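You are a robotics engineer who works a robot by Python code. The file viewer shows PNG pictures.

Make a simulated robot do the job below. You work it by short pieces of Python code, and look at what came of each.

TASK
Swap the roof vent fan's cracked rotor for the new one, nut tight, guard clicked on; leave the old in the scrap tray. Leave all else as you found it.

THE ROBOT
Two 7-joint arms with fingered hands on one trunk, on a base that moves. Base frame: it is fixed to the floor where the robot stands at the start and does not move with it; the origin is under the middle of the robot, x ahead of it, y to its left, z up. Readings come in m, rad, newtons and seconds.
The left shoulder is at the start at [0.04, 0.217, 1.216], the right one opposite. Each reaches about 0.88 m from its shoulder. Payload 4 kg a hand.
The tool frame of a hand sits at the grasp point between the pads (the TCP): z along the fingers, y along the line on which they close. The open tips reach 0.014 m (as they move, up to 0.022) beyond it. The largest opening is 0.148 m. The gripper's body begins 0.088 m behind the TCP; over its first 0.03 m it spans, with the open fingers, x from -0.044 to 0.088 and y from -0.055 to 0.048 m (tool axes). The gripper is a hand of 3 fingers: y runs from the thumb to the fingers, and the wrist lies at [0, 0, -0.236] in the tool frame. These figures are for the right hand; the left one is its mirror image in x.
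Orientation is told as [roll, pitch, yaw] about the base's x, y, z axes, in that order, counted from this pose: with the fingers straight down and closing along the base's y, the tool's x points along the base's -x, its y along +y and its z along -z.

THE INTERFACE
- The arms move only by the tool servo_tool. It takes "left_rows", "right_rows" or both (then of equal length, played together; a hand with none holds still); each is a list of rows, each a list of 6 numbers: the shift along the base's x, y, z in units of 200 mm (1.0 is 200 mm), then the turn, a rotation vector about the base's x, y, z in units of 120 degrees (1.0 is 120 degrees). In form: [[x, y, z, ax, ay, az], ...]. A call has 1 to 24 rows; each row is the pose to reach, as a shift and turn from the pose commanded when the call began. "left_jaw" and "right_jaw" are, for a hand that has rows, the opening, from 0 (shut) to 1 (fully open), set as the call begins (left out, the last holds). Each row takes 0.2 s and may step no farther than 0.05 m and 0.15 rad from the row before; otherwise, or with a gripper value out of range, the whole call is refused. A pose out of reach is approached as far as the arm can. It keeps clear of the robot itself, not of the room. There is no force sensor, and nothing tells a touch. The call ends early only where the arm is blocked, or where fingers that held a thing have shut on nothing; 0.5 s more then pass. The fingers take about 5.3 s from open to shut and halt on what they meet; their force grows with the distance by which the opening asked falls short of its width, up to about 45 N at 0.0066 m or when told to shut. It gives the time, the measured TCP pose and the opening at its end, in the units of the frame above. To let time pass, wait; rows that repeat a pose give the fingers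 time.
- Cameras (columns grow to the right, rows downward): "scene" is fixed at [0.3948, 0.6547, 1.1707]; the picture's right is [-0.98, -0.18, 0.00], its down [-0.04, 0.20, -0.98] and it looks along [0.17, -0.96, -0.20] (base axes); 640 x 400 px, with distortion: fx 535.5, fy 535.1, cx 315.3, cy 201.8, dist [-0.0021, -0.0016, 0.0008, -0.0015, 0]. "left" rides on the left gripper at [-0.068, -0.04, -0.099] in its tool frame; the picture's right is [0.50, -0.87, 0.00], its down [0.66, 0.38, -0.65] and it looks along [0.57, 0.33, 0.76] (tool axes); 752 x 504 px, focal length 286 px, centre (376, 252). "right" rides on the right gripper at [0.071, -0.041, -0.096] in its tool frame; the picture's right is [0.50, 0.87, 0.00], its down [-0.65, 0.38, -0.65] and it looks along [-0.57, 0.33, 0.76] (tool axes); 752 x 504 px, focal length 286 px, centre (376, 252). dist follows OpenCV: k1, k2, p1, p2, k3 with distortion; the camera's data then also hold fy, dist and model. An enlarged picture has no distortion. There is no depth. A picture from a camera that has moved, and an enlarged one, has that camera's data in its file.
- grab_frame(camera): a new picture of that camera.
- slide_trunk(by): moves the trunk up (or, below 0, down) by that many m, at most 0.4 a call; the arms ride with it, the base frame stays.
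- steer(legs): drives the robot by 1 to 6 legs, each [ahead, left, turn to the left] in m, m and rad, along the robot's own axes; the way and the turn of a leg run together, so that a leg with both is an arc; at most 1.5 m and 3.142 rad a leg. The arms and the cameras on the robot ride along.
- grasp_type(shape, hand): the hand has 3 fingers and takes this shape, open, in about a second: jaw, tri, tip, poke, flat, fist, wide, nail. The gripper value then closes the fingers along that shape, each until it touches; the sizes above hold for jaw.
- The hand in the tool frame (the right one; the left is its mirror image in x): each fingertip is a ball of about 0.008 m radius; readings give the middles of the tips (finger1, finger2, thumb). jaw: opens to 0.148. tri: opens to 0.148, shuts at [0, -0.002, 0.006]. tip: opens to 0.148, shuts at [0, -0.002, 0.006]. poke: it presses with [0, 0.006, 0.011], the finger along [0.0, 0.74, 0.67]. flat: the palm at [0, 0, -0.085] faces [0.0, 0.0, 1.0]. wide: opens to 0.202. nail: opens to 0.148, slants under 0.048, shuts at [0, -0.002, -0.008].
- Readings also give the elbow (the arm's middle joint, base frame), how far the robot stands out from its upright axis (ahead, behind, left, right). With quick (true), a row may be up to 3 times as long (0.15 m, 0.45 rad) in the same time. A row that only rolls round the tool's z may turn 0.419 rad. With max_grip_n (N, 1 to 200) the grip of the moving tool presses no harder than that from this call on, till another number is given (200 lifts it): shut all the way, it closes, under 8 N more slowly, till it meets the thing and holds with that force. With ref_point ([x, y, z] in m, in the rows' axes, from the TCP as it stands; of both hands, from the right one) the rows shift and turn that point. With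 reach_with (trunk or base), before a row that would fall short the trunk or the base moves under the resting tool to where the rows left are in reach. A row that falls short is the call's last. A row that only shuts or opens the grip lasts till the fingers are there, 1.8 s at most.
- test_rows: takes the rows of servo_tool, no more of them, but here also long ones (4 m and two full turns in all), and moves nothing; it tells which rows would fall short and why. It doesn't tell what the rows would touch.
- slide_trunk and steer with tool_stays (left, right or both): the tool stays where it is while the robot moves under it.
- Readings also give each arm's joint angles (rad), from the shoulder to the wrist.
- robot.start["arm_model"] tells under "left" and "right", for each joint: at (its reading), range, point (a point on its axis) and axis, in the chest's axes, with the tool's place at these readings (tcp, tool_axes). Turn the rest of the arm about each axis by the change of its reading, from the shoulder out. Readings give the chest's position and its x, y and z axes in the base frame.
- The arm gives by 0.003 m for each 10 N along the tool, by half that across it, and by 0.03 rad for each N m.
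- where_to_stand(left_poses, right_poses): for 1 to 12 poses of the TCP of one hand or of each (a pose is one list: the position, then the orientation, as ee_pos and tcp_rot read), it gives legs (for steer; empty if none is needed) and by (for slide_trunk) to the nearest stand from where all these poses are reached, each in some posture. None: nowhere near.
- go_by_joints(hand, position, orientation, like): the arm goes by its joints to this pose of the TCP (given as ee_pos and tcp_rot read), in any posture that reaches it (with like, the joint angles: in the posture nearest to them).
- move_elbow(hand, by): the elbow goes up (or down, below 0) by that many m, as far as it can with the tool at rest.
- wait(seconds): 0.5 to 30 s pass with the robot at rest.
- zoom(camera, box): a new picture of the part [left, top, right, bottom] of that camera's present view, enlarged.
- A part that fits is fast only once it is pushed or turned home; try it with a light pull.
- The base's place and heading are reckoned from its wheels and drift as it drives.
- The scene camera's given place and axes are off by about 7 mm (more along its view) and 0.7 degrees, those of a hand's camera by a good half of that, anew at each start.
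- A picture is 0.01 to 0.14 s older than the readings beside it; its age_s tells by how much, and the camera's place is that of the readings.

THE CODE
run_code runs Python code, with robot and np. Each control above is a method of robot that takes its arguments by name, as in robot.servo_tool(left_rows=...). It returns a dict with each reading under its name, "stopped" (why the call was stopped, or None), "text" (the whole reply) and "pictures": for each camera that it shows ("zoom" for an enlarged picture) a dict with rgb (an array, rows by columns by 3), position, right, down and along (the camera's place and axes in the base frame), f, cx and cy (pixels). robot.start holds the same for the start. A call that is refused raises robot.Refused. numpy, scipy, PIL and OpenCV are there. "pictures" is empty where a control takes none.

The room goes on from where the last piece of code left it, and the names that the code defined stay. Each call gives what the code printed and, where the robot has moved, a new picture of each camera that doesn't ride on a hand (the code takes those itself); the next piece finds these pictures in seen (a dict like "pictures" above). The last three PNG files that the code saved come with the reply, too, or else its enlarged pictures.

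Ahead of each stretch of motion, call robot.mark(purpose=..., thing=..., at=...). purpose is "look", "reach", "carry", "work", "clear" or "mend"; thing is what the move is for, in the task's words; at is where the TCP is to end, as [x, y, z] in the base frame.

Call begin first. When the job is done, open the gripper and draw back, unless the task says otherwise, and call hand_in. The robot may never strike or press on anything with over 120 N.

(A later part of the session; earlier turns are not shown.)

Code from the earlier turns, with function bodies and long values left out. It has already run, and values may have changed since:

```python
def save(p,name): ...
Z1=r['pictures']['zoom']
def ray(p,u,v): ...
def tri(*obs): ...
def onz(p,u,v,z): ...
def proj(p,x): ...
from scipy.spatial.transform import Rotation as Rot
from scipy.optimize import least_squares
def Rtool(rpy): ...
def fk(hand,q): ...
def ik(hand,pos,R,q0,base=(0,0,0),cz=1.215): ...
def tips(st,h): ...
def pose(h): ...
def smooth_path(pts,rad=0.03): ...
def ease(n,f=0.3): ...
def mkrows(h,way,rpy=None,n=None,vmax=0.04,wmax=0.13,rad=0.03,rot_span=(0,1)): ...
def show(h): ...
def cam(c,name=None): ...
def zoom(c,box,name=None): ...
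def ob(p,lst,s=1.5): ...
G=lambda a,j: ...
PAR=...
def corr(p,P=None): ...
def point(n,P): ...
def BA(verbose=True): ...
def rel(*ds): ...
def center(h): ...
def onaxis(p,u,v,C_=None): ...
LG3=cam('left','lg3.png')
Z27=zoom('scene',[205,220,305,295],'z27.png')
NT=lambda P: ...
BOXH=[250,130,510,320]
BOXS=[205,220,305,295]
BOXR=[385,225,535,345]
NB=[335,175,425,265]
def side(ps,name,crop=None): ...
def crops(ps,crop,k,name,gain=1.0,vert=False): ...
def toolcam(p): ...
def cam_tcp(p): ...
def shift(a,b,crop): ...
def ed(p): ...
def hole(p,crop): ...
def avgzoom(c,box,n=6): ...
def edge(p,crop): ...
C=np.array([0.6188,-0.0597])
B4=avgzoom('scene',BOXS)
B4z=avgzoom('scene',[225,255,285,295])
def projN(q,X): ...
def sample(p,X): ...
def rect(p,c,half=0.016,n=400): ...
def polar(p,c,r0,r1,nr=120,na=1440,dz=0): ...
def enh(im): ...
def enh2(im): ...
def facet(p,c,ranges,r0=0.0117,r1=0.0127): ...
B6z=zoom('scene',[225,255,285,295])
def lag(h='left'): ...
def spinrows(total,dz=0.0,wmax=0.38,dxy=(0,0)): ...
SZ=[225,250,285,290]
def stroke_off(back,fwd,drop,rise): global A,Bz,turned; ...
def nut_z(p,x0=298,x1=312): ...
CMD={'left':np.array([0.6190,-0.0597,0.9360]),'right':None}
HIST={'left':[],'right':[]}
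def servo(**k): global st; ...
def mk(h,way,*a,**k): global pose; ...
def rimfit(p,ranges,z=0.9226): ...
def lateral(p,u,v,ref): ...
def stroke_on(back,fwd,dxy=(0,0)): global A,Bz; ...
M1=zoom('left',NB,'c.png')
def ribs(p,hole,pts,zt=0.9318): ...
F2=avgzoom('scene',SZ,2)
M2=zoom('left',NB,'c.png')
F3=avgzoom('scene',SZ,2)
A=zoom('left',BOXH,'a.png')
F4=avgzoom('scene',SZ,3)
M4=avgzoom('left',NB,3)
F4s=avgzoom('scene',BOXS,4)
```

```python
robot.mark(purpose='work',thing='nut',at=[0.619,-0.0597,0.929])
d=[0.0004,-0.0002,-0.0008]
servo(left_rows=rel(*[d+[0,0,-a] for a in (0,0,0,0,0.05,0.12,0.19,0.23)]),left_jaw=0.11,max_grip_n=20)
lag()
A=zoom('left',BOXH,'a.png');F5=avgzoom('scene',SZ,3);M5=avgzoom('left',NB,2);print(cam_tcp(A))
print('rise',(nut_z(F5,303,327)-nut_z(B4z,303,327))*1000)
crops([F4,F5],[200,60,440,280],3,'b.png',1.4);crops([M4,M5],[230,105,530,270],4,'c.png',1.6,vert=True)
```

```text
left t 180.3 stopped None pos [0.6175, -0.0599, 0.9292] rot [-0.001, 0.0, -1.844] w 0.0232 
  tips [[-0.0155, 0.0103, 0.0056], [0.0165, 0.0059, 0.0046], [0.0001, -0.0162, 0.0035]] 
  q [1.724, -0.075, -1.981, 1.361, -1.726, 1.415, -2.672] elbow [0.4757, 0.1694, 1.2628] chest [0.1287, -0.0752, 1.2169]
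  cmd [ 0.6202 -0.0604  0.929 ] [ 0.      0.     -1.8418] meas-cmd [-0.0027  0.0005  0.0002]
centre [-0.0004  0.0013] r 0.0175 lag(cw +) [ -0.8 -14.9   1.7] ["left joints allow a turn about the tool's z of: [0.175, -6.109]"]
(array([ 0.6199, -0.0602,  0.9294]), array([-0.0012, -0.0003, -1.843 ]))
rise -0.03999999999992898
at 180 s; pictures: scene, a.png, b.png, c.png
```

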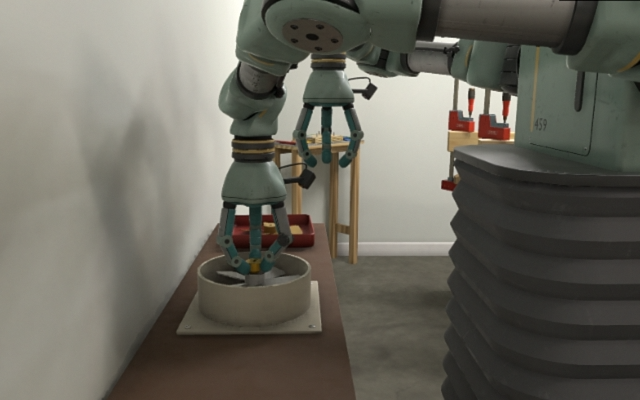

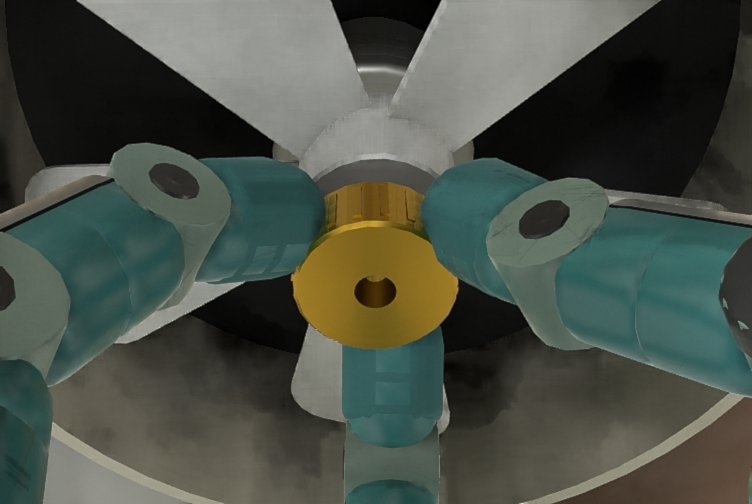

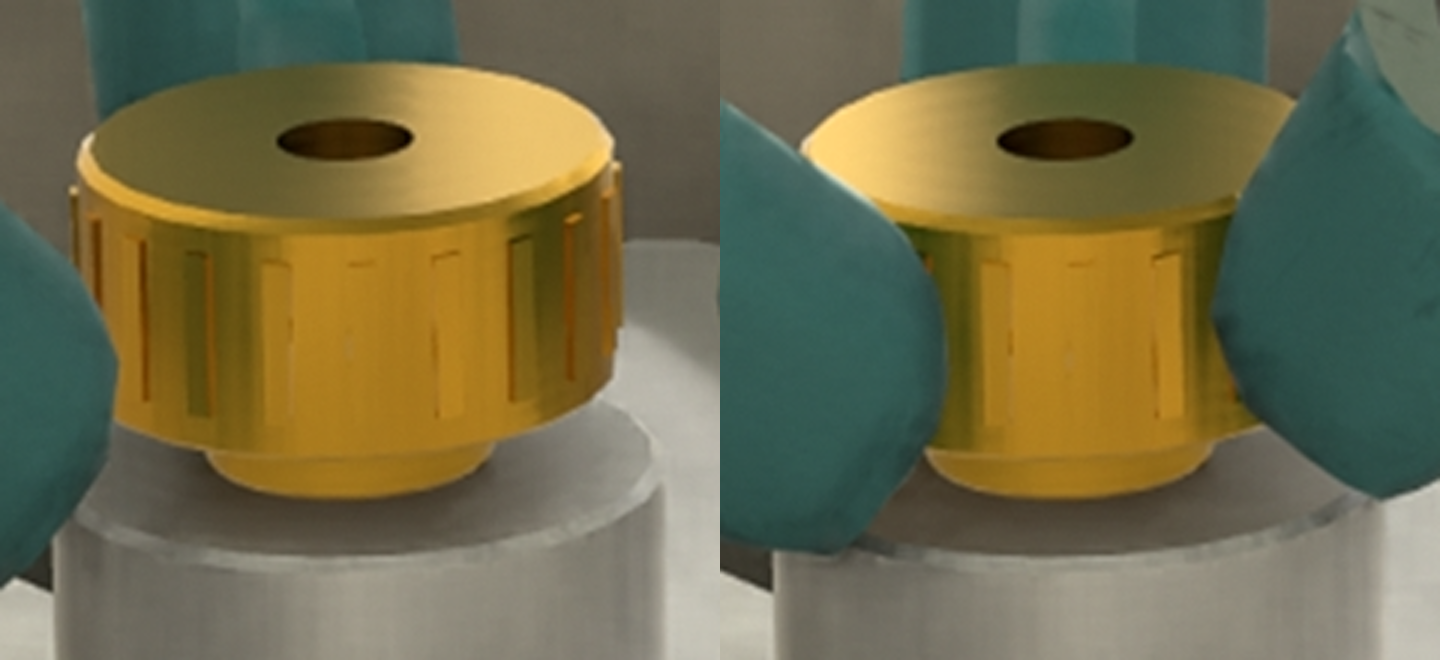

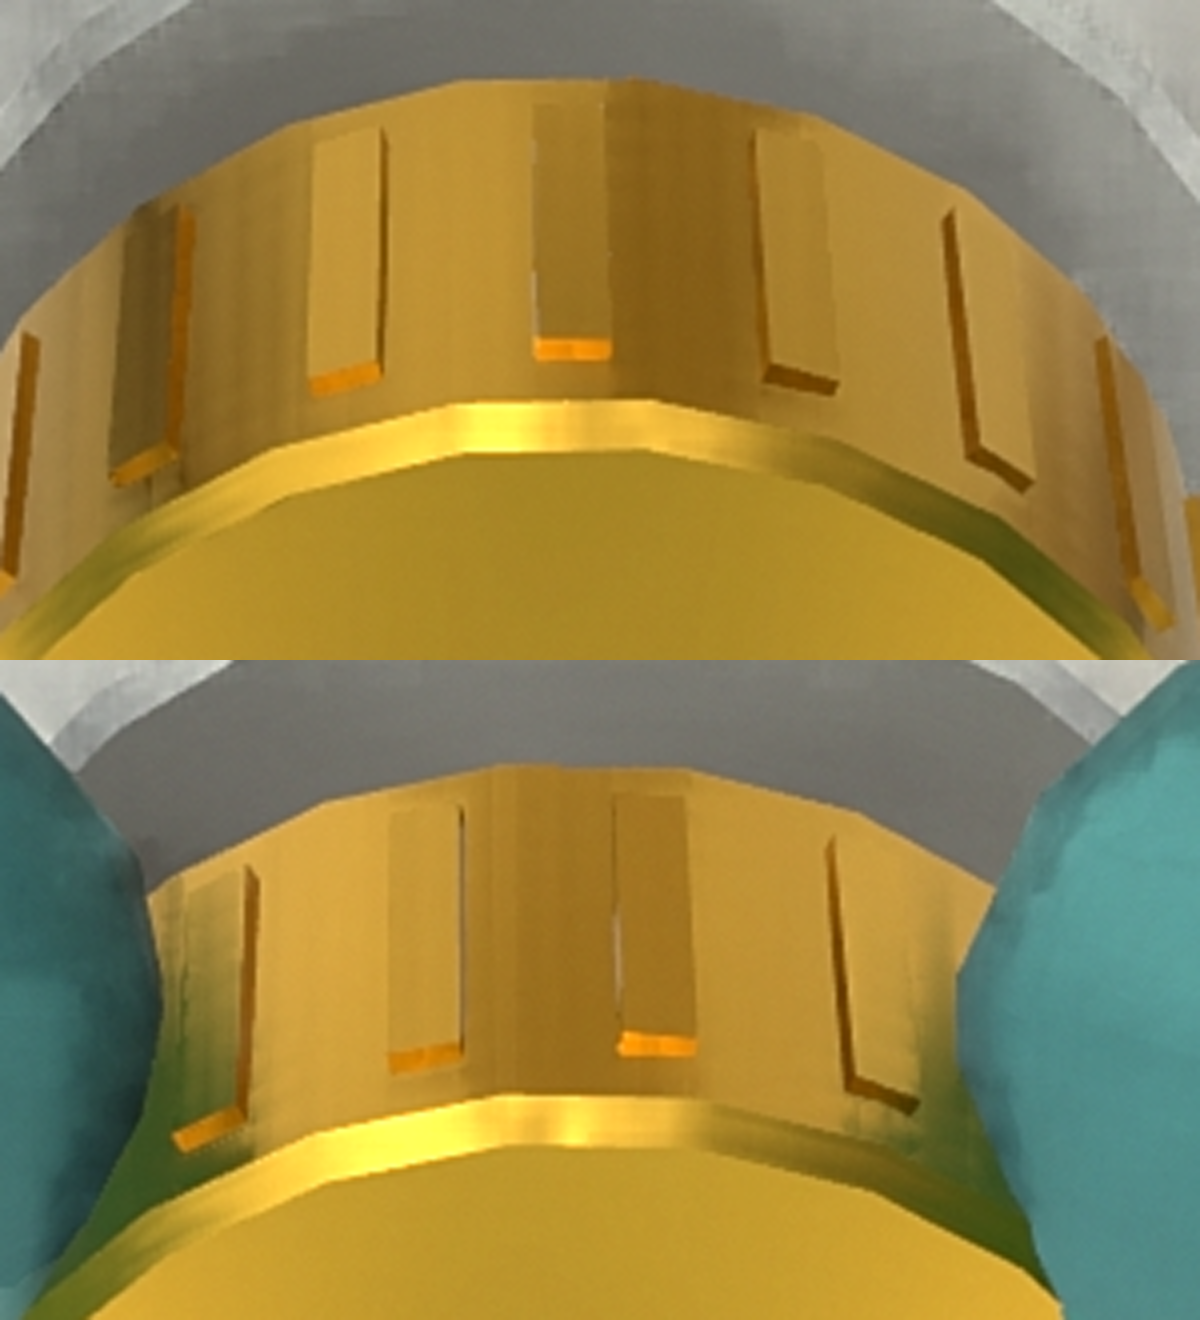

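```python
tdir=np.array([0.266,0.964,0])
servo(left_rows=rel([0,0,0],*[list(tdir*0.0035*s)+[0,0,-0.10*s] for s in (0.25,0.6,0.9,1.0)]),max_grip_n=45)
lag()
A=zoom('left',BOXH,'a.png');F6=avgzoom('scene',SZ,3);M6=avgzoom('left',NB,2);print(cam_tcp(A))
print('rise',(nut_z(F6,303,327)-nut_z(B4z,303,327))*1000)
crops([F5,F6],[200,60,440,280],3,'b.png',1.4)
```

```text
left t 181.8 stopped None pos [0.6167, -0.0599, 0.9281] rot [-0.008, -0.005, -1.942] w 0.0234 
  tips [[-0.0152, 0.0083, 0.0048], [0.0165, 0.0059, 0.0046], [0.0001, -0.0158, 0.0037]] 
  q [1.723, -0.075, -1.984, 1.351, -1.712, 1.415, -2.784] elbow [0.4766, 0.1667, 1.2607] chest [0.1252, -0.0765, 1.217]
  cmd [ 0.6211 -0.057   0.929 ] [ 0.      0.     -1.9418] meas-cmd [-0.0044 -0.0029 -0.0009]
centre [0.0002 0.0012] r 0.017 lag(cw +) [  5.2 -13.8  -0.3] ["left joints allow a turn about the tool's z of: [0.175, -6.283]"]
(array([ 0.619 , -0.0604,  0.9275]), array([-0.0074, -0.0051, -1.9409]))
rise -0.03999999999992898
at 182 s; pictures: scene, a.png, b.png
```

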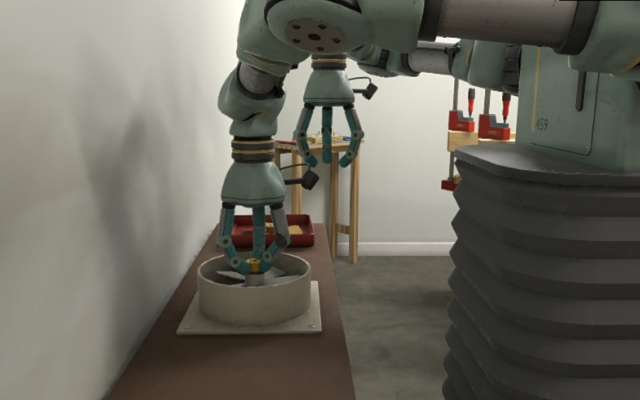

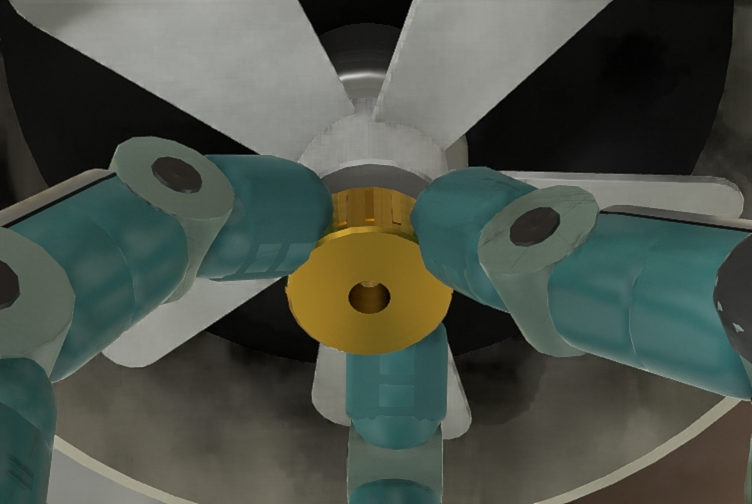

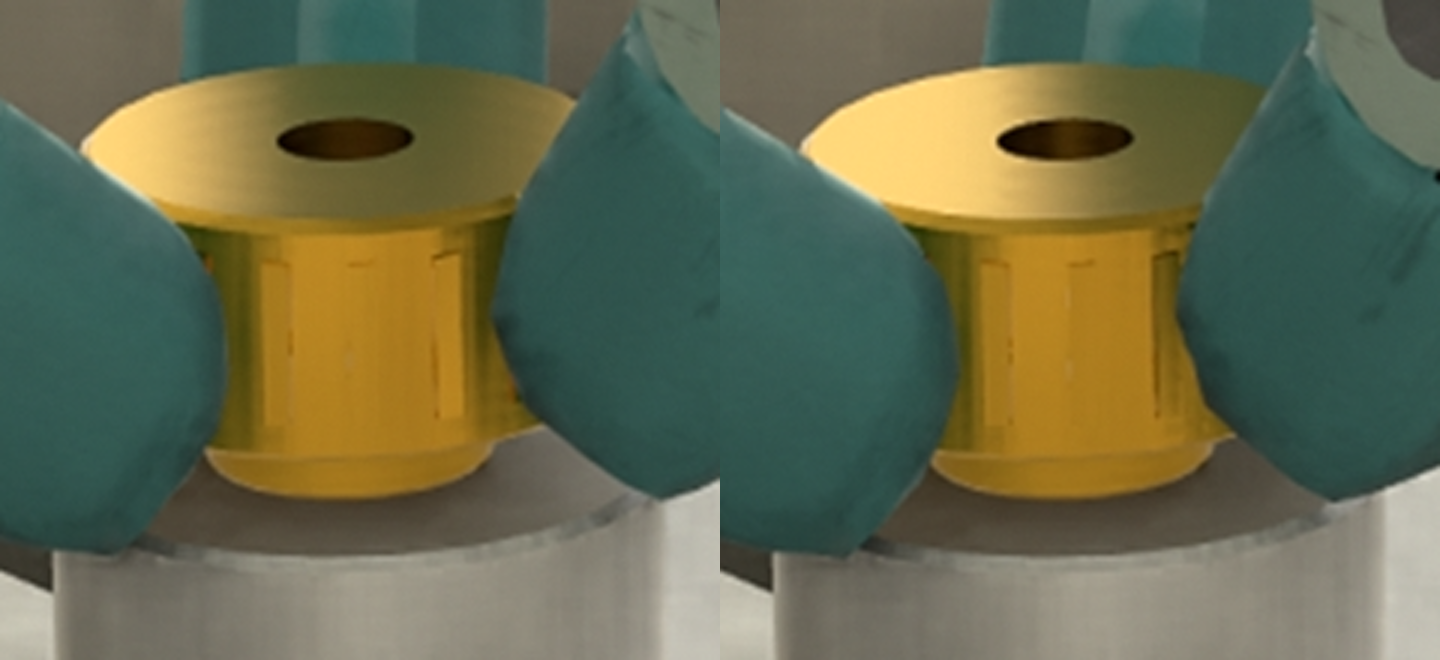

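```python
robot.mark(purpose='clear',thing='nut',at=[0.619,-0.0597,0.929])
servo(left_rows=rel([0,0,0],[0,0,0],list(-tdir*0.002)),left_jaw=0.29)
F7=avgzoom('scene',SZ,3);crops([F4,F7],[200,60,440,280],3,'b.png',1.4)
K=onz(corr(LG3),380,238,0.9075);print(K,cam_tcp(LG3),np.mean(HIST['left'][:16],0))
bias=np.mean(HIST['left'][:16],0)
T=np.array([0.5287,0.3245,0.9045])-bias
robot.mark(purpose='reach',thing='guard',at=[0.5287,0.3245,0.9045])
lr=mk('left',[np.r_[CMD['left'][:2],0.985],np.r_[T[:2],0.975],T+[0,0,0.001]],[0,0,0.213],n=24,rad=0.04,rot_span=(0.03,0.95))
print(np.abs(np.diff(np.array(lr),axis=0)).max(0)*[.2,.2,.2,2.094,2.094,2.094],robot.test_rows(left_rows=lr)['text'])
servo(left_rows=lr)
G0=zoom('left',[250,150,510,340],'a.png');G0f=cam('left');C12=zoom('right',BOXR,'c.png')
```

```text
left t 183.6 stopped None pos [0.6196, -0.057, 0.93] rot [-0.008, -0.001, -1.946] w 0.043 
  tips [[-0.0258, 0.0151, 0.0058], [0.0263, 0.0145, 0.0057], [0.0001, -0.0287, 0.0058]] 
  q [1.726, -0.077, -1.986, 1.347, -1.714, 1.419, -2.794] elbow [0.4778, 0.1673, 1.2603] chest [0.1263, -0.075, 1.2185]
  cmd [ 0.6206 -0.059   0.929 ] [ 0.      0.     -1.9418] meas-cmd [-0.001  0.002  0.001]
[0.531  0.323  0.9075] (array([0.5295, 0.3235, 0.902 ]), array([-0.0015,  0.0026,  0.2137])) [-0.0024  0.0016  0.    ]
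[0.0062 0.0263 0.0178 0.     0.     0.1287] every row is in reach
left fingertips at the last pose, as now bent (base frame): [[0.551, 0.344, 0.9], [0.501, 0.332, 0.9], [0.535, 0.296, 0.9]]
left t 189.7 stopped None pos [0.5292, 0.3261, 0.9065] rot [-0.002, -0.001, 0.205] w 0.043 
  tips [[-0.0258, 0.0151, 0.0058], [0.0263, 0.0145, 0.0057], [0.0001, -0.0287, 0.0058]] 
  q [1.717, 0.897, -2.039, 1.791, -1.963, 1.424, -1.117] elbow [0.3034, 0.4615, 1.243] chest [0.1253, -0.0729, 1.2188]
  cmd [0.5311 0.3229 0.9055] [0.    0.    0.213] meas-cmd [-0.0019  0.0032  0.001 ]
at 190 s; pictures: scene, b.png, a.png, c.png
```

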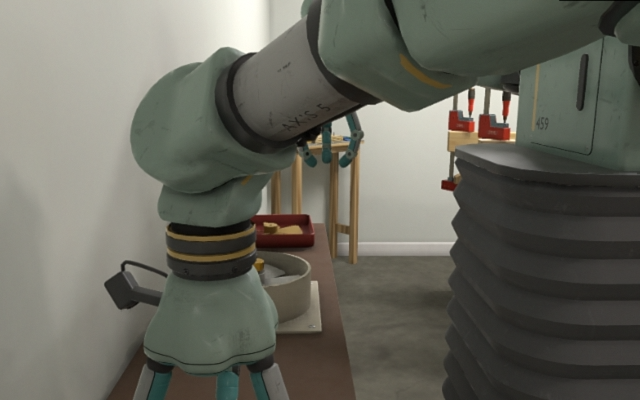

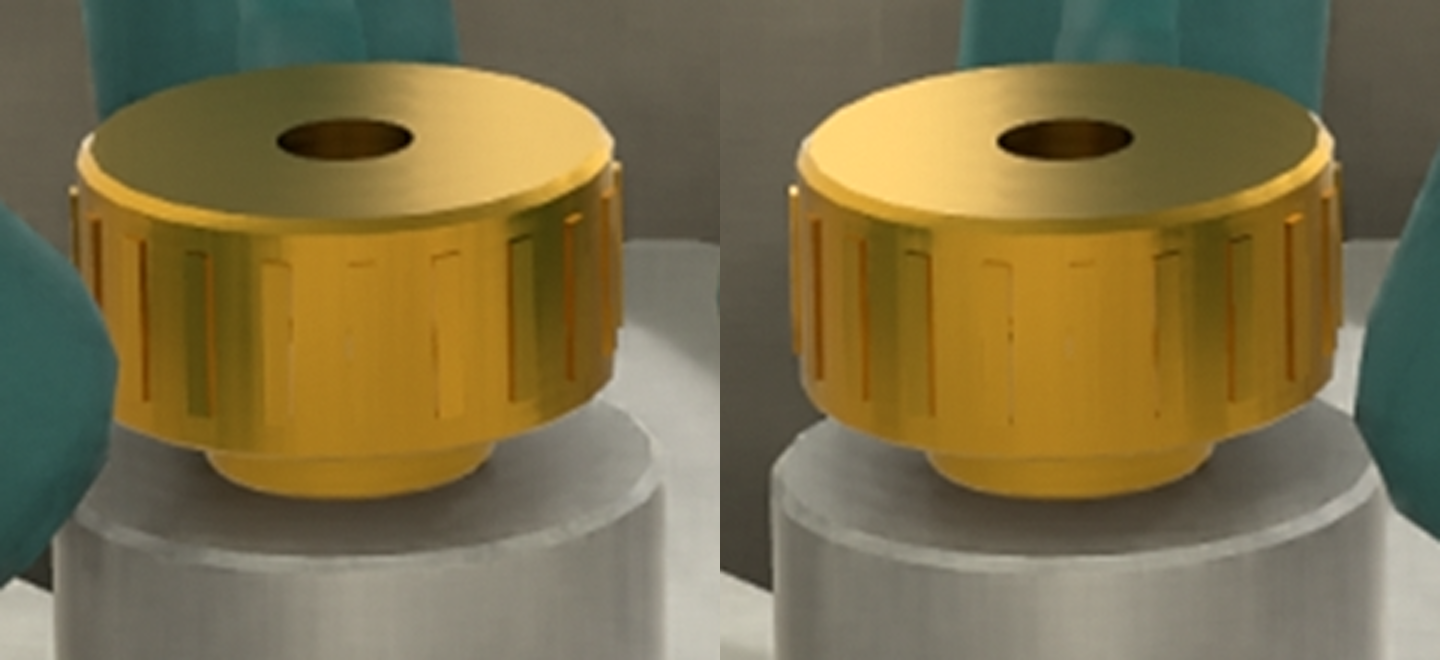

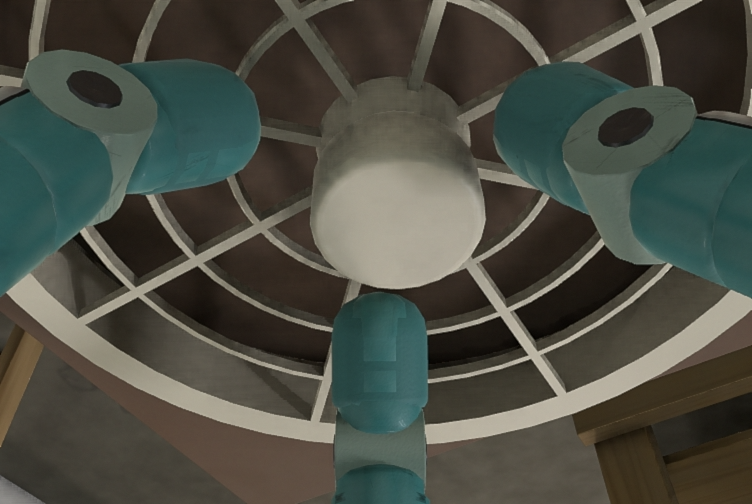

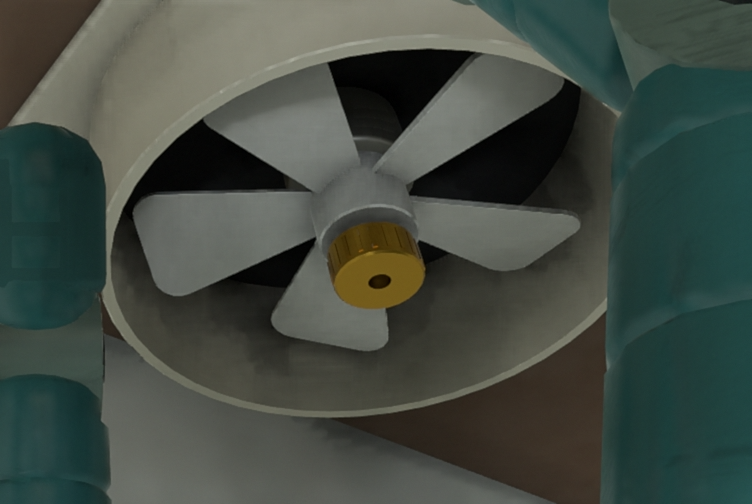

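```python
d=np.array([-0.0006,-0.0026,-0.003])
servo(left_rows=rel(d*0.7,d,d,d,d),left_jaw=0.125,max_grip_n=35)
lag()
G1=zoom('left',[250,150,510,340],'a.png');G1f=cam('left','b.png')
```

```text
left t 191.4 stopped None pos [0.528, 0.3214, 0.9024] rot [-0.002, -0.001, 0.205] w 0.0287 
  tips [[-0.0159, 0.009, 0.0047], [0.0164, 0.0099, 0.004], [-0.0002, -0.0177, 0.0041]] 
  q [1.707, 0.89, -2.037, 1.798, -1.97, 1.417, -1.1] elbow [0.301, 0.4581, 1.2392] chest [0.1254, -0.0729, 1.2188]
  cmd [0.5305 0.3203 0.9025] [0.    0.    0.213] meas-cmd [-0.0025  0.0011 -0.0001]
centre [0.0005 0.0007] r 0.0184 lag(cw +) [ 3.1  0.1 -2.2] ["left joints allow a turn about the tool's z of: [1.92, -4.712]"]
at 191 s; pictures: scene, a.png, b.png
```

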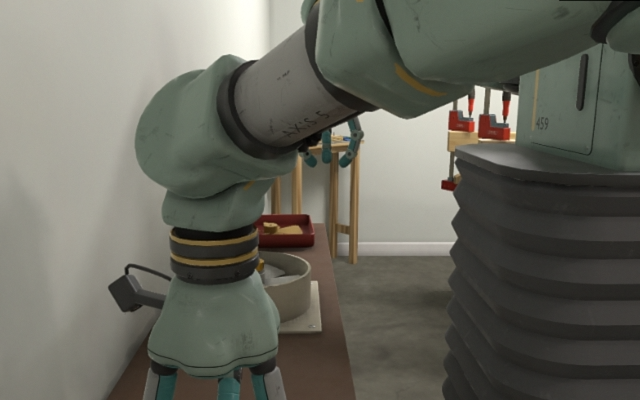

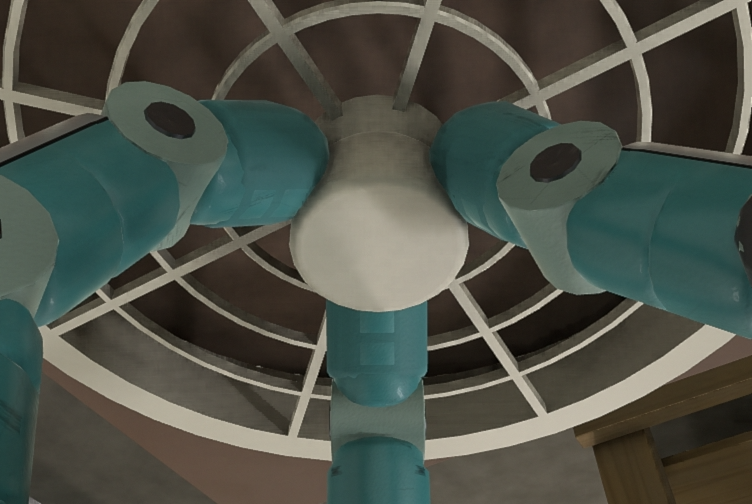

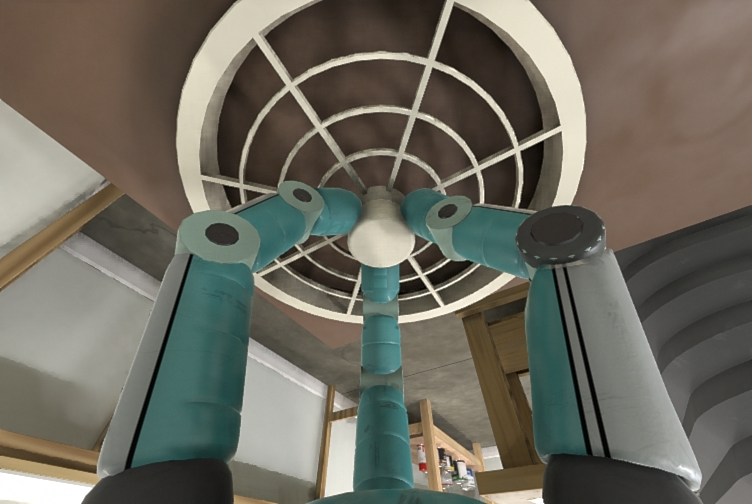

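```python
T=np.array([0.6200,-0.0603,0.972])
robot.mark(purpose='carry',thing='guard',at=[C[0],C[1],0.953])
lr=mk('left',[np.r_[CMD['left'][:2],1.0],np.r_[T[:2],1.0],T],n=22,rad=[0.045,0.02])
servo(left_rows=lr)
lag()
G2f=cam('left','a.png');G2=zoom('left',[150,0,610,330]);H2=zoom('scene',[185,205,325,310],'b.png');C13=zoom('right',[370,205,560,355],'c.png')
```

```text
left t 197.0 stopped None pos [0.6187, -0.0593, 0.9723] rot [-0.002, -0.001, 0.205] w 0.0291 
  tips [[-0.0148, 0.0085, 0.0033], [0.0177, 0.0099, 0.0043], [-0.0004, -0.018, 0.003]] 
  q [1.726, -0.038, -1.834, 1.372, -1.836, 1.595, -0.686] elbow [0.4772, 0.1778, 1.2657] chest [0.1261, -0.0757, 1.2179]
  cmd [ 0.62   -0.0603  0.972 ] [0.    0.    0.213] meas-cmd [-0.0013  0.001   0.0003]
centre [0.0018 0.0004] r 0.0185 lag(cw +) [ 4.   1.  -6.9] ["left joints allow a turn about the tool's z of: [2.269, -4.189]"]
at 197 s; pictures: scene, a.png, b.png, c.png
```

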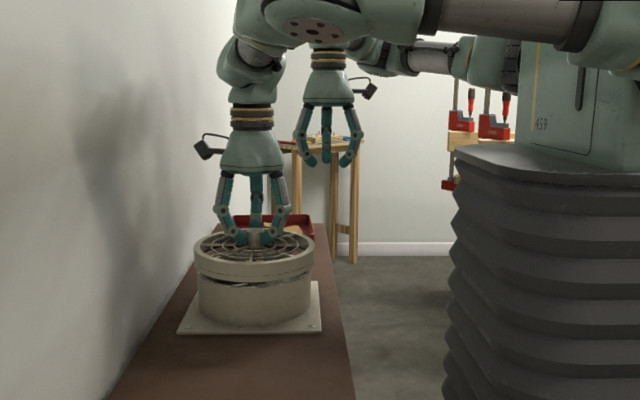

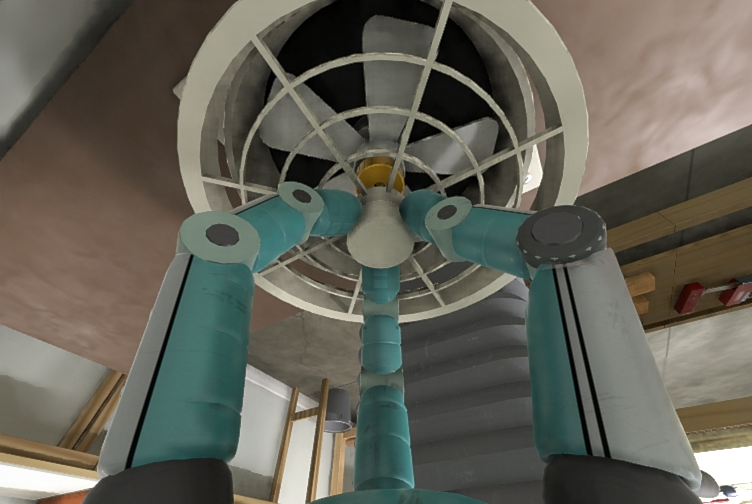

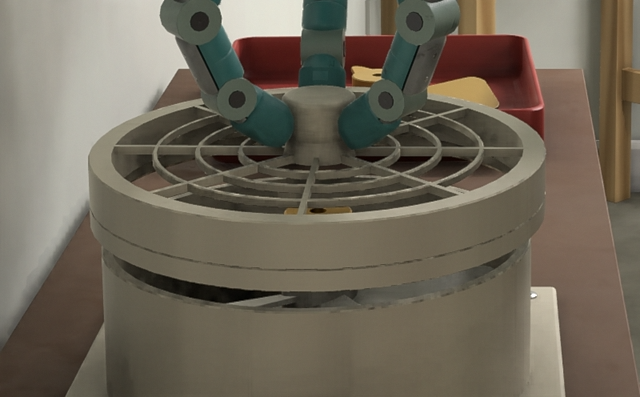

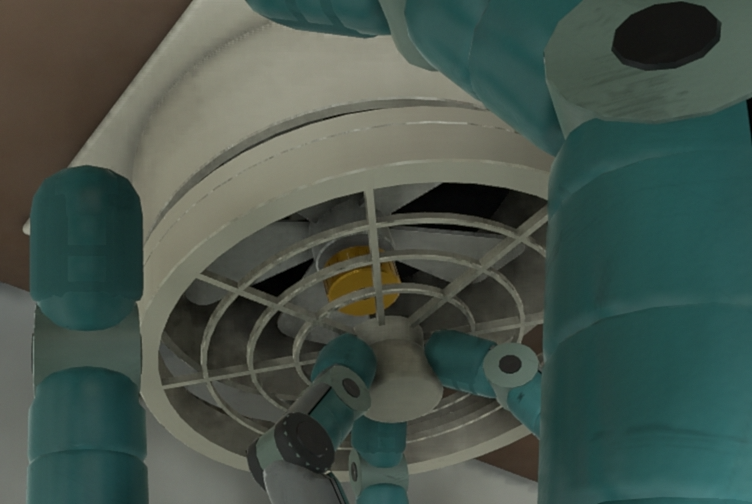

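```python
def guardfit(obs,z0):
    def f(x):
        R=Rot.from_rotvec(x[3:]).as_matrix();res=[]
        for p,a,j,u,v in obs:
            an=np.radians(a)+PAR['g'][1];X=x[:3]+R@(PAR['g'][1+j]*np.array([np.cos(an),np.sin(an),0]));q=corr(p)
            res+=list((proj(q,X)-[u,v])*np.linalg.norm(X-q['position'])/q['f']*1000)
        return res
    s=least_squares(f,np.r_[C,z0,0,0,0],x_scale=0.01);return s.x,round(float(np.sqrt(np.mean(s.fun**2))),2)
oL=[(G2f,12,4,254,37),(G2f,327,4,449,0),(G2f,282,4,563,129),(G2f,57,4,202,178),(G2f,192,4,443,306),(G2f,147,4,350,313),(G2f,102,4,261,279),(G2f,12,3,288,87),(G2f,327,3,430,62),(G2f,282,3,519,149),(G2f,57,3,246,187),(G2f,12,2,319,129),(G2f,327,2,412,113)]
oS=[(H2,12,4,112,146),(H2,57,4,139,185),(H2,102,4,300,210),(H2,192,4,523,149),(H2,147,4,481,193)]
oR=[(C13,237,4,368,189),(C13,282,4,199,275),(C13,327,4,163,387),(C13,237,3,372,219)]
print('left',guardfit(oL,0.958),'nut',onz(corr(G2f),379.5,186,0.9318));print('scene',guardfit(oS,0.958));print('all',guardfit(oL+oS+oR,0.958))
o1=[(G1f,12,4,256,36),(G1f,327,4,450,0),(G1f,282,4,561,129),(G1f,57,4,201,177),(G1f,192,4,441,307),(G1f,147,4,350,314),(G1f,12,3,290,85),(G1f,327,3,430,61),(G1f,282,3,517,149),(G1f,57,3,246,187)]
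print('on bench',guardfit(o1,0.888))
save(G2,'a.png')
```

```text
left (array([ 0.6174, -0.0589,  0.9569, -0.0145, -0.0076, -0.0071]), 0.68) nut [ 0.6196 -0.0593  0.9318]
scene (array([ 0.6104, -0.0361,  0.9639,  0.0198, -0.0186,  0.0072]), 1.91)
all (array([ 0.6175, -0.0591,  0.9573, -0.0059, -0.0172, -0.0056]), 1.37)
on bench (array([ 0.5771,  0.289 ,  0.9937, -0.7028, -0.6495,  0.3153]), 65.22)
at 197 s; pictures: a.png
```

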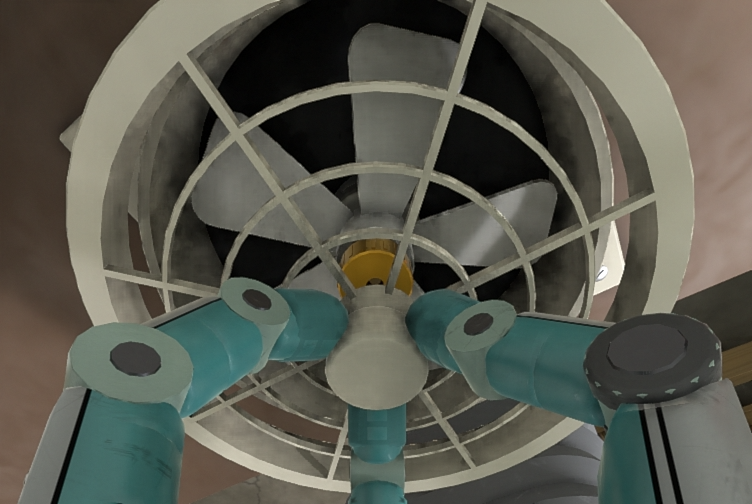

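```python
robot.mark(purpose='work',thing='guard',at=[C[0],C[1],0.952])
servo(left_rows=rel(*[[0.0004,0.0002,-z] for z in (0.002,0.006,0.010,0.013,0.016,0.019,0.022,0.0245,0.026)]))
lag()
G3=zoom('left',[250,150,510,340],'a.png');H3=zoom('scene',[185,225,325,335]);crops([Z1,H3],[0,0,640,397],2,'b.png',vert=True)
for nm,crop in [('skirt bottom front',[290,243,330,257]),('top front',[260,178,290,190]),('left top',[130,83,136,95])]: print(nm,[edge(p,crop) for p in (Z1,H3)])
```

```text
left t 199.1 stopped None pos [0.6191, -0.0595, 0.9517] rot [-0.005, -0.002, 0.207] w 0.03 
  tips [[-0.0157, 0.009, 0.0034], [0.0163, 0.0095, 0.0046], [-0.0004, -0.018, 0.003]] 
  q [1.689, -0.045, -1.85, 1.361, -1.857, 1.564, -0.672] elbow [0.4789, 0.1795, 1.2512] chest [0.1264, -0.0747, 1.2181]
  cmd [ 0.6204 -0.0601  0.946 ] [0.    0.    0.213] meas-cmd [-0.0013  0.0006  0.0057]
centre [0.0004 0.0003] r 0.0183 lag(cw +) [ 1.7  0.1 -2.6] ["left joints allow a turn about the tool's z of: [2.269, -4.014]"]
skirt bottom front [np.float64(249.95), np.float64(250.23)]
top front [np.float64(185.16), np.float64(185.39)]
left top [np.float64(89.7), np.float64(89.01)]
at 199 s; pictures: scene, a.png, b.png
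```

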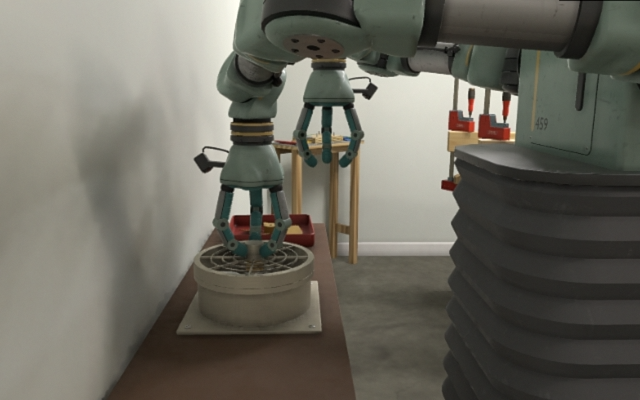

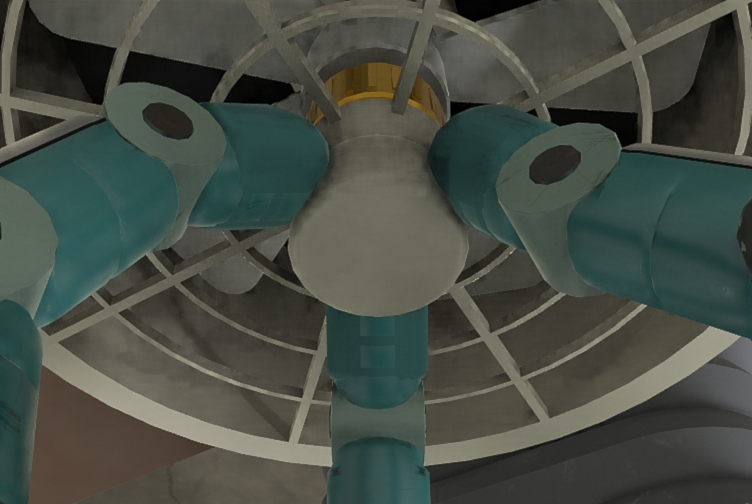

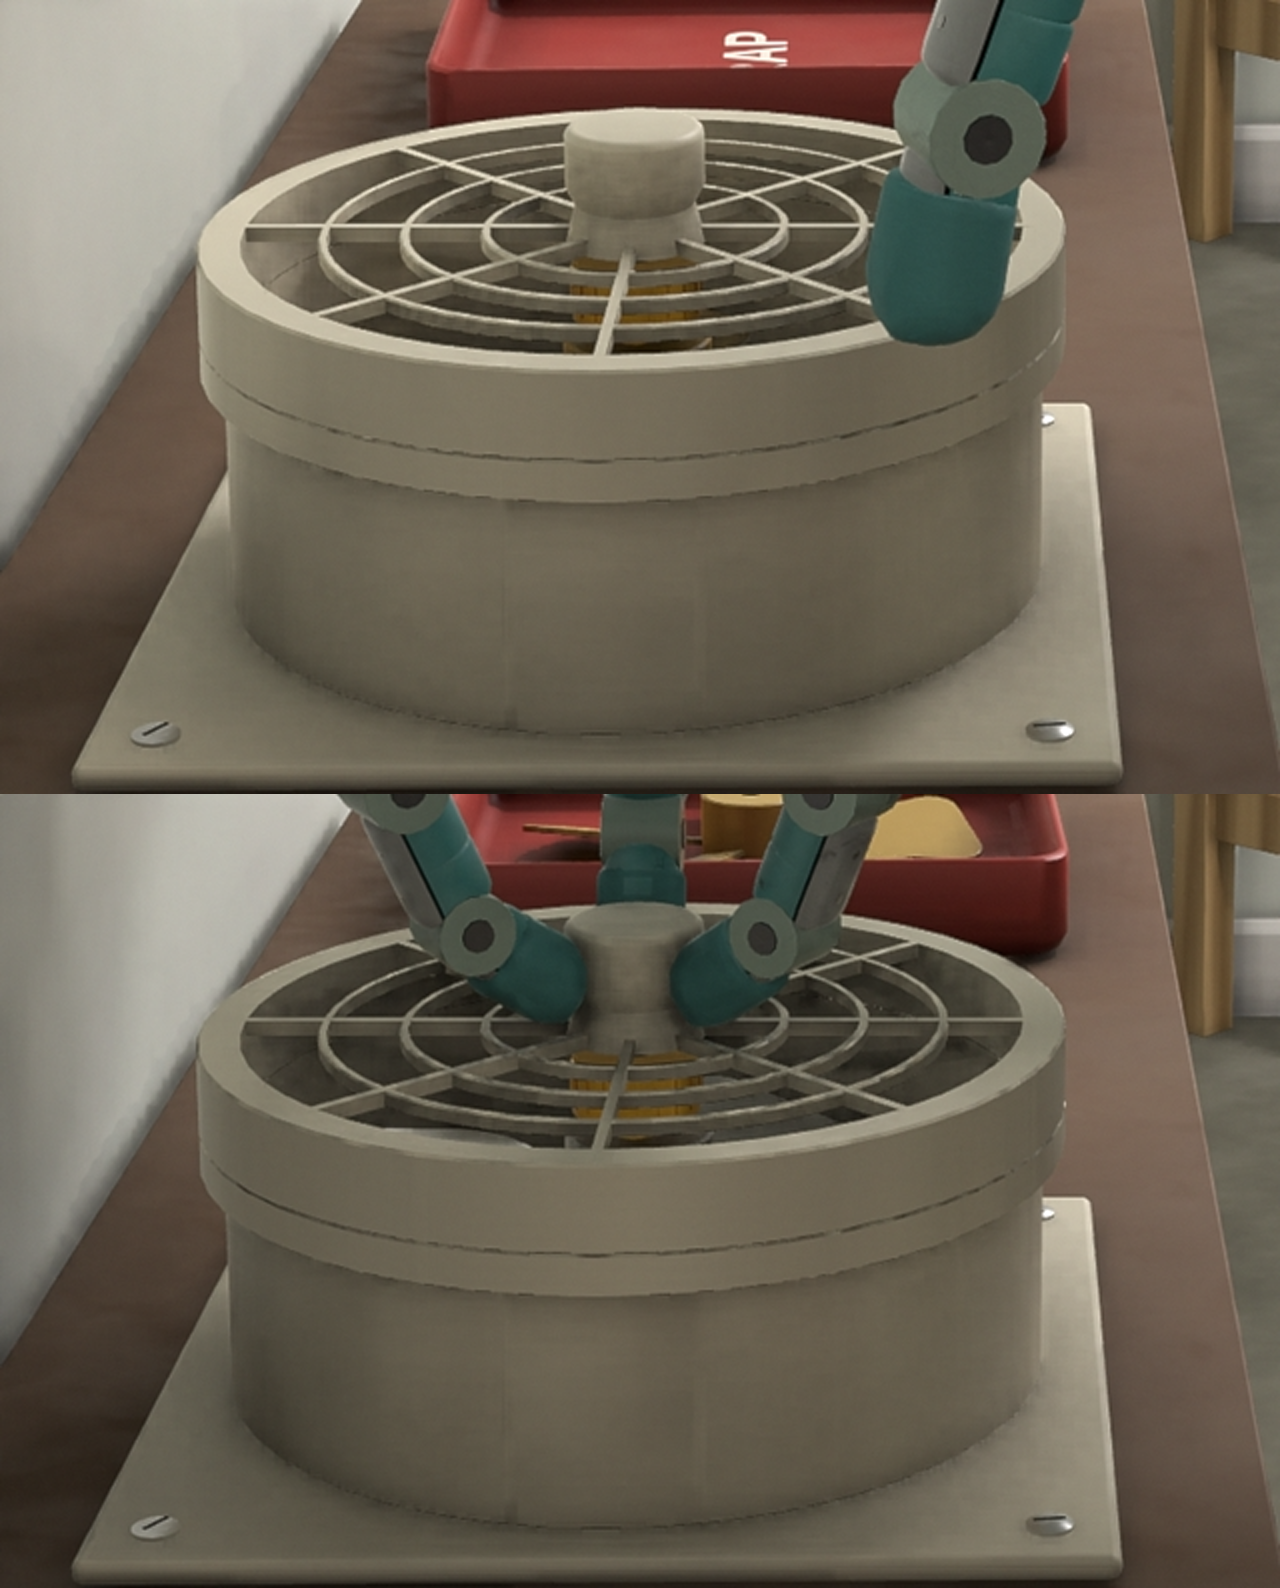

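```python
robot.mark(purpose='work',thing='guard',at=[C[0],C[1],0.955])
servo(left_rows=rel(*[[0,0,z] for z in (0.003,0.0065,0.0088,0.0098)]))
lag()
G4=zoom('left',[250,150,510,340],'a.png');H4=zoom('scene',[185,225,325,335],'b.png');print(cam_tcp(G4))
for nm,crop in [('skirt bottom front',[290,238,330,257]),('top front',[260,178,290,190]),('left top',[130,80,136,95])]: print(nm,[edge(p,crop) for p in (Z1,H3,H4)])
```

```text
left t 200.1 stopped None pos [0.6186, -0.0584, 0.9524] rot [-0.003, 0.0, 0.201] w 0.0299 
  tips [[-0.0146, 0.008, 0.0023], [0.0165, 0.0092, 0.0042], [0.0002, -0.018, 0.0041]] 
  q [1.695, -0.042, -1.85, 1.368, -1.854, 1.567, -0.67] elbow [0.4794, 0.1801, 1.2587] chest [0.1267, -0.0762, 1.2182]
  cmd [ 0.6204 -0.0601  0.9558] [0.    0.    0.213] meas-cmd [-0.0018  0.0017 -0.0034]
centre [ 0.0013 -0.0002] r 0.0179 lag(cw +) [ 2.8  1.6 -3.5] ["left joints allow a turn about the tool's z of: [2.269, -4.189]"]
(array([ 0.621 , -0.0591,  0.9535]), array([-0.0037,  0.001 ,  0.2019]))
skirt bottom front [np.float64(249.96), np.float64(250.21), np.float64(250.16)]
top front [np.float64(185.16), np.float64(185.39), np.float64(185.55)]
left top [np.float64(89.65), np.float64(88.94), np.float64(88.99)]
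at 200 s; pictures: scene, a.png, b.png
```

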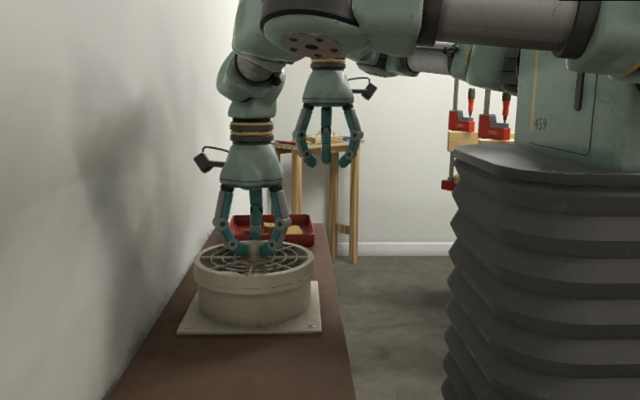

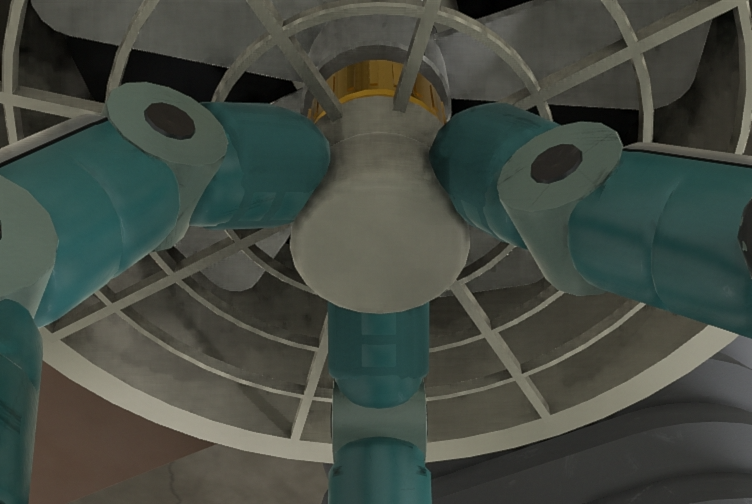

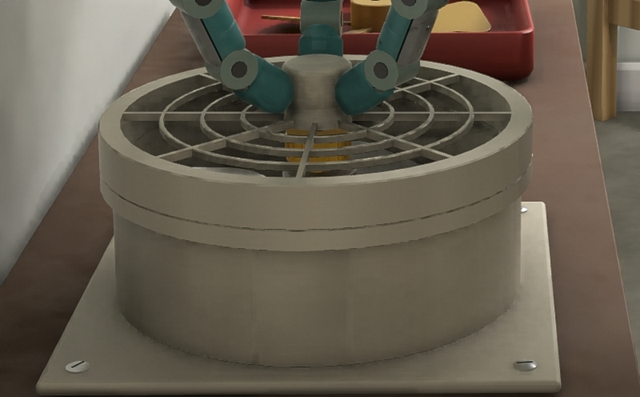

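```python
T=np.array([0.50,0.13,1.06])
robot.mark(purpose='clear',thing='guard',at=T.tolist())
lr=[[0]*6]*4+mk('left',[np.r_[CMD['left'][:2],1.02],T],n=13,rad=0.03)
servo(left_rows=lr,left_jaw=0.75)
H5=zoom('scene',[185,200,335,335],'a.png');C14=cam('right','b.png');H6=zoom('scene',[185,225,325,335]);C15=zoom('right',[370,205,560,355],'c.png')
for nm,crop in [('skirt bottom front',[290,238,330,257]),('top front',[260,178,290,190])]: print(nm,[edge(p,crop) for p in (Z1,H6)])
```

```text
left t 205.4 stopped None pos [0.4993, 0.1309, 1.0607] rot [-0.003, 0.0, 0.201] w 0.109 
  tips [[-0.054, 0.0316, 0.006], [0.0554, 0.032, 0.0061], [0.0003, -0.0632, 0.0059]] 
  q [1.969, 0.574, -1.815, 2.066, -1.794, 1.67, -0.658] elbow [0.3718, 0.3789, 1.3355] chest [0.126, -0.0734, 1.2179]
  cmd [0.5  0.13 1.06] [0.    0.    0.213] meas-cmd [-0.0007  0.0009  0.0007]
skirt bottom front [np.float64(249.96), np.float64(249.68)]
top front [np.float64(185.16), np.float64(184.95)]
at 205 s; pictures: scene, a.png, b.png, c.png
```

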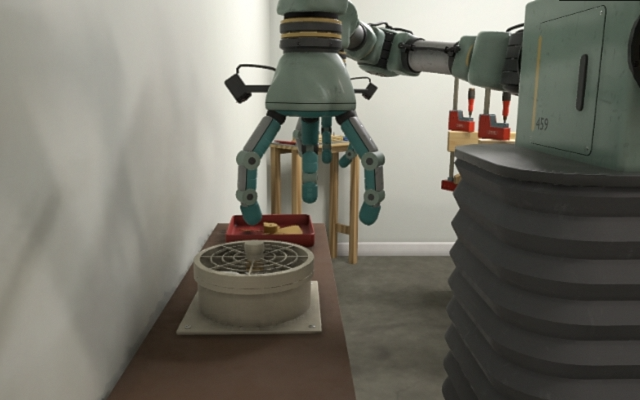

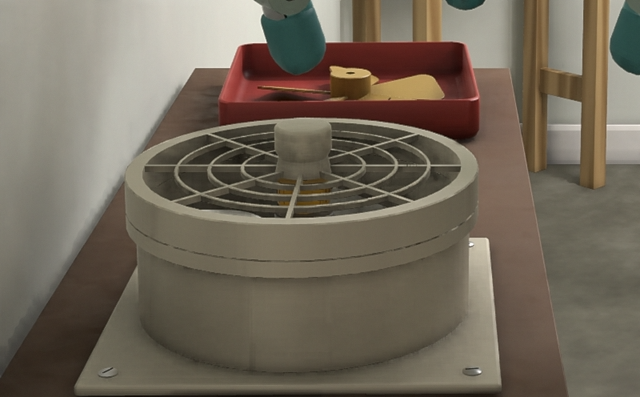

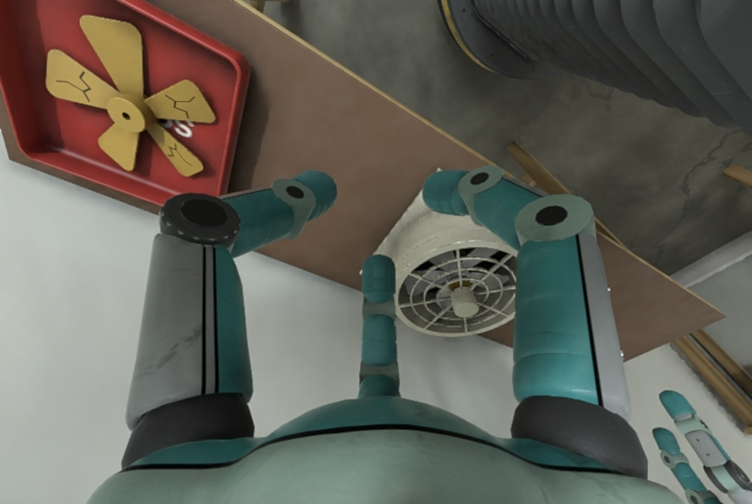

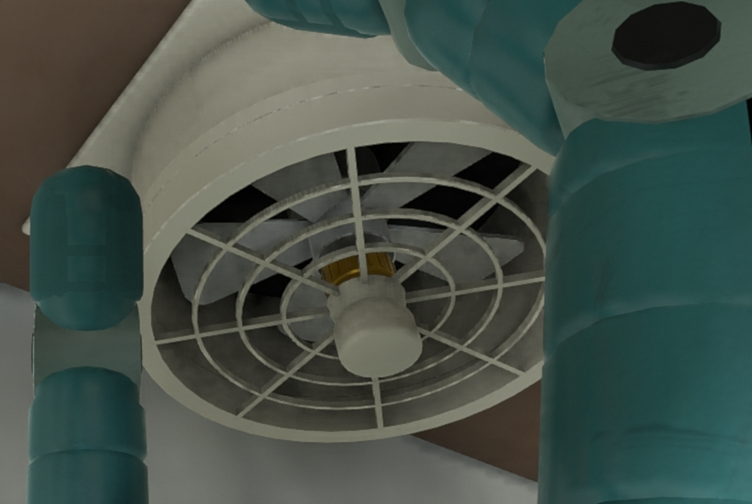

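Request:
hand_in()

```text
Handed in.
```

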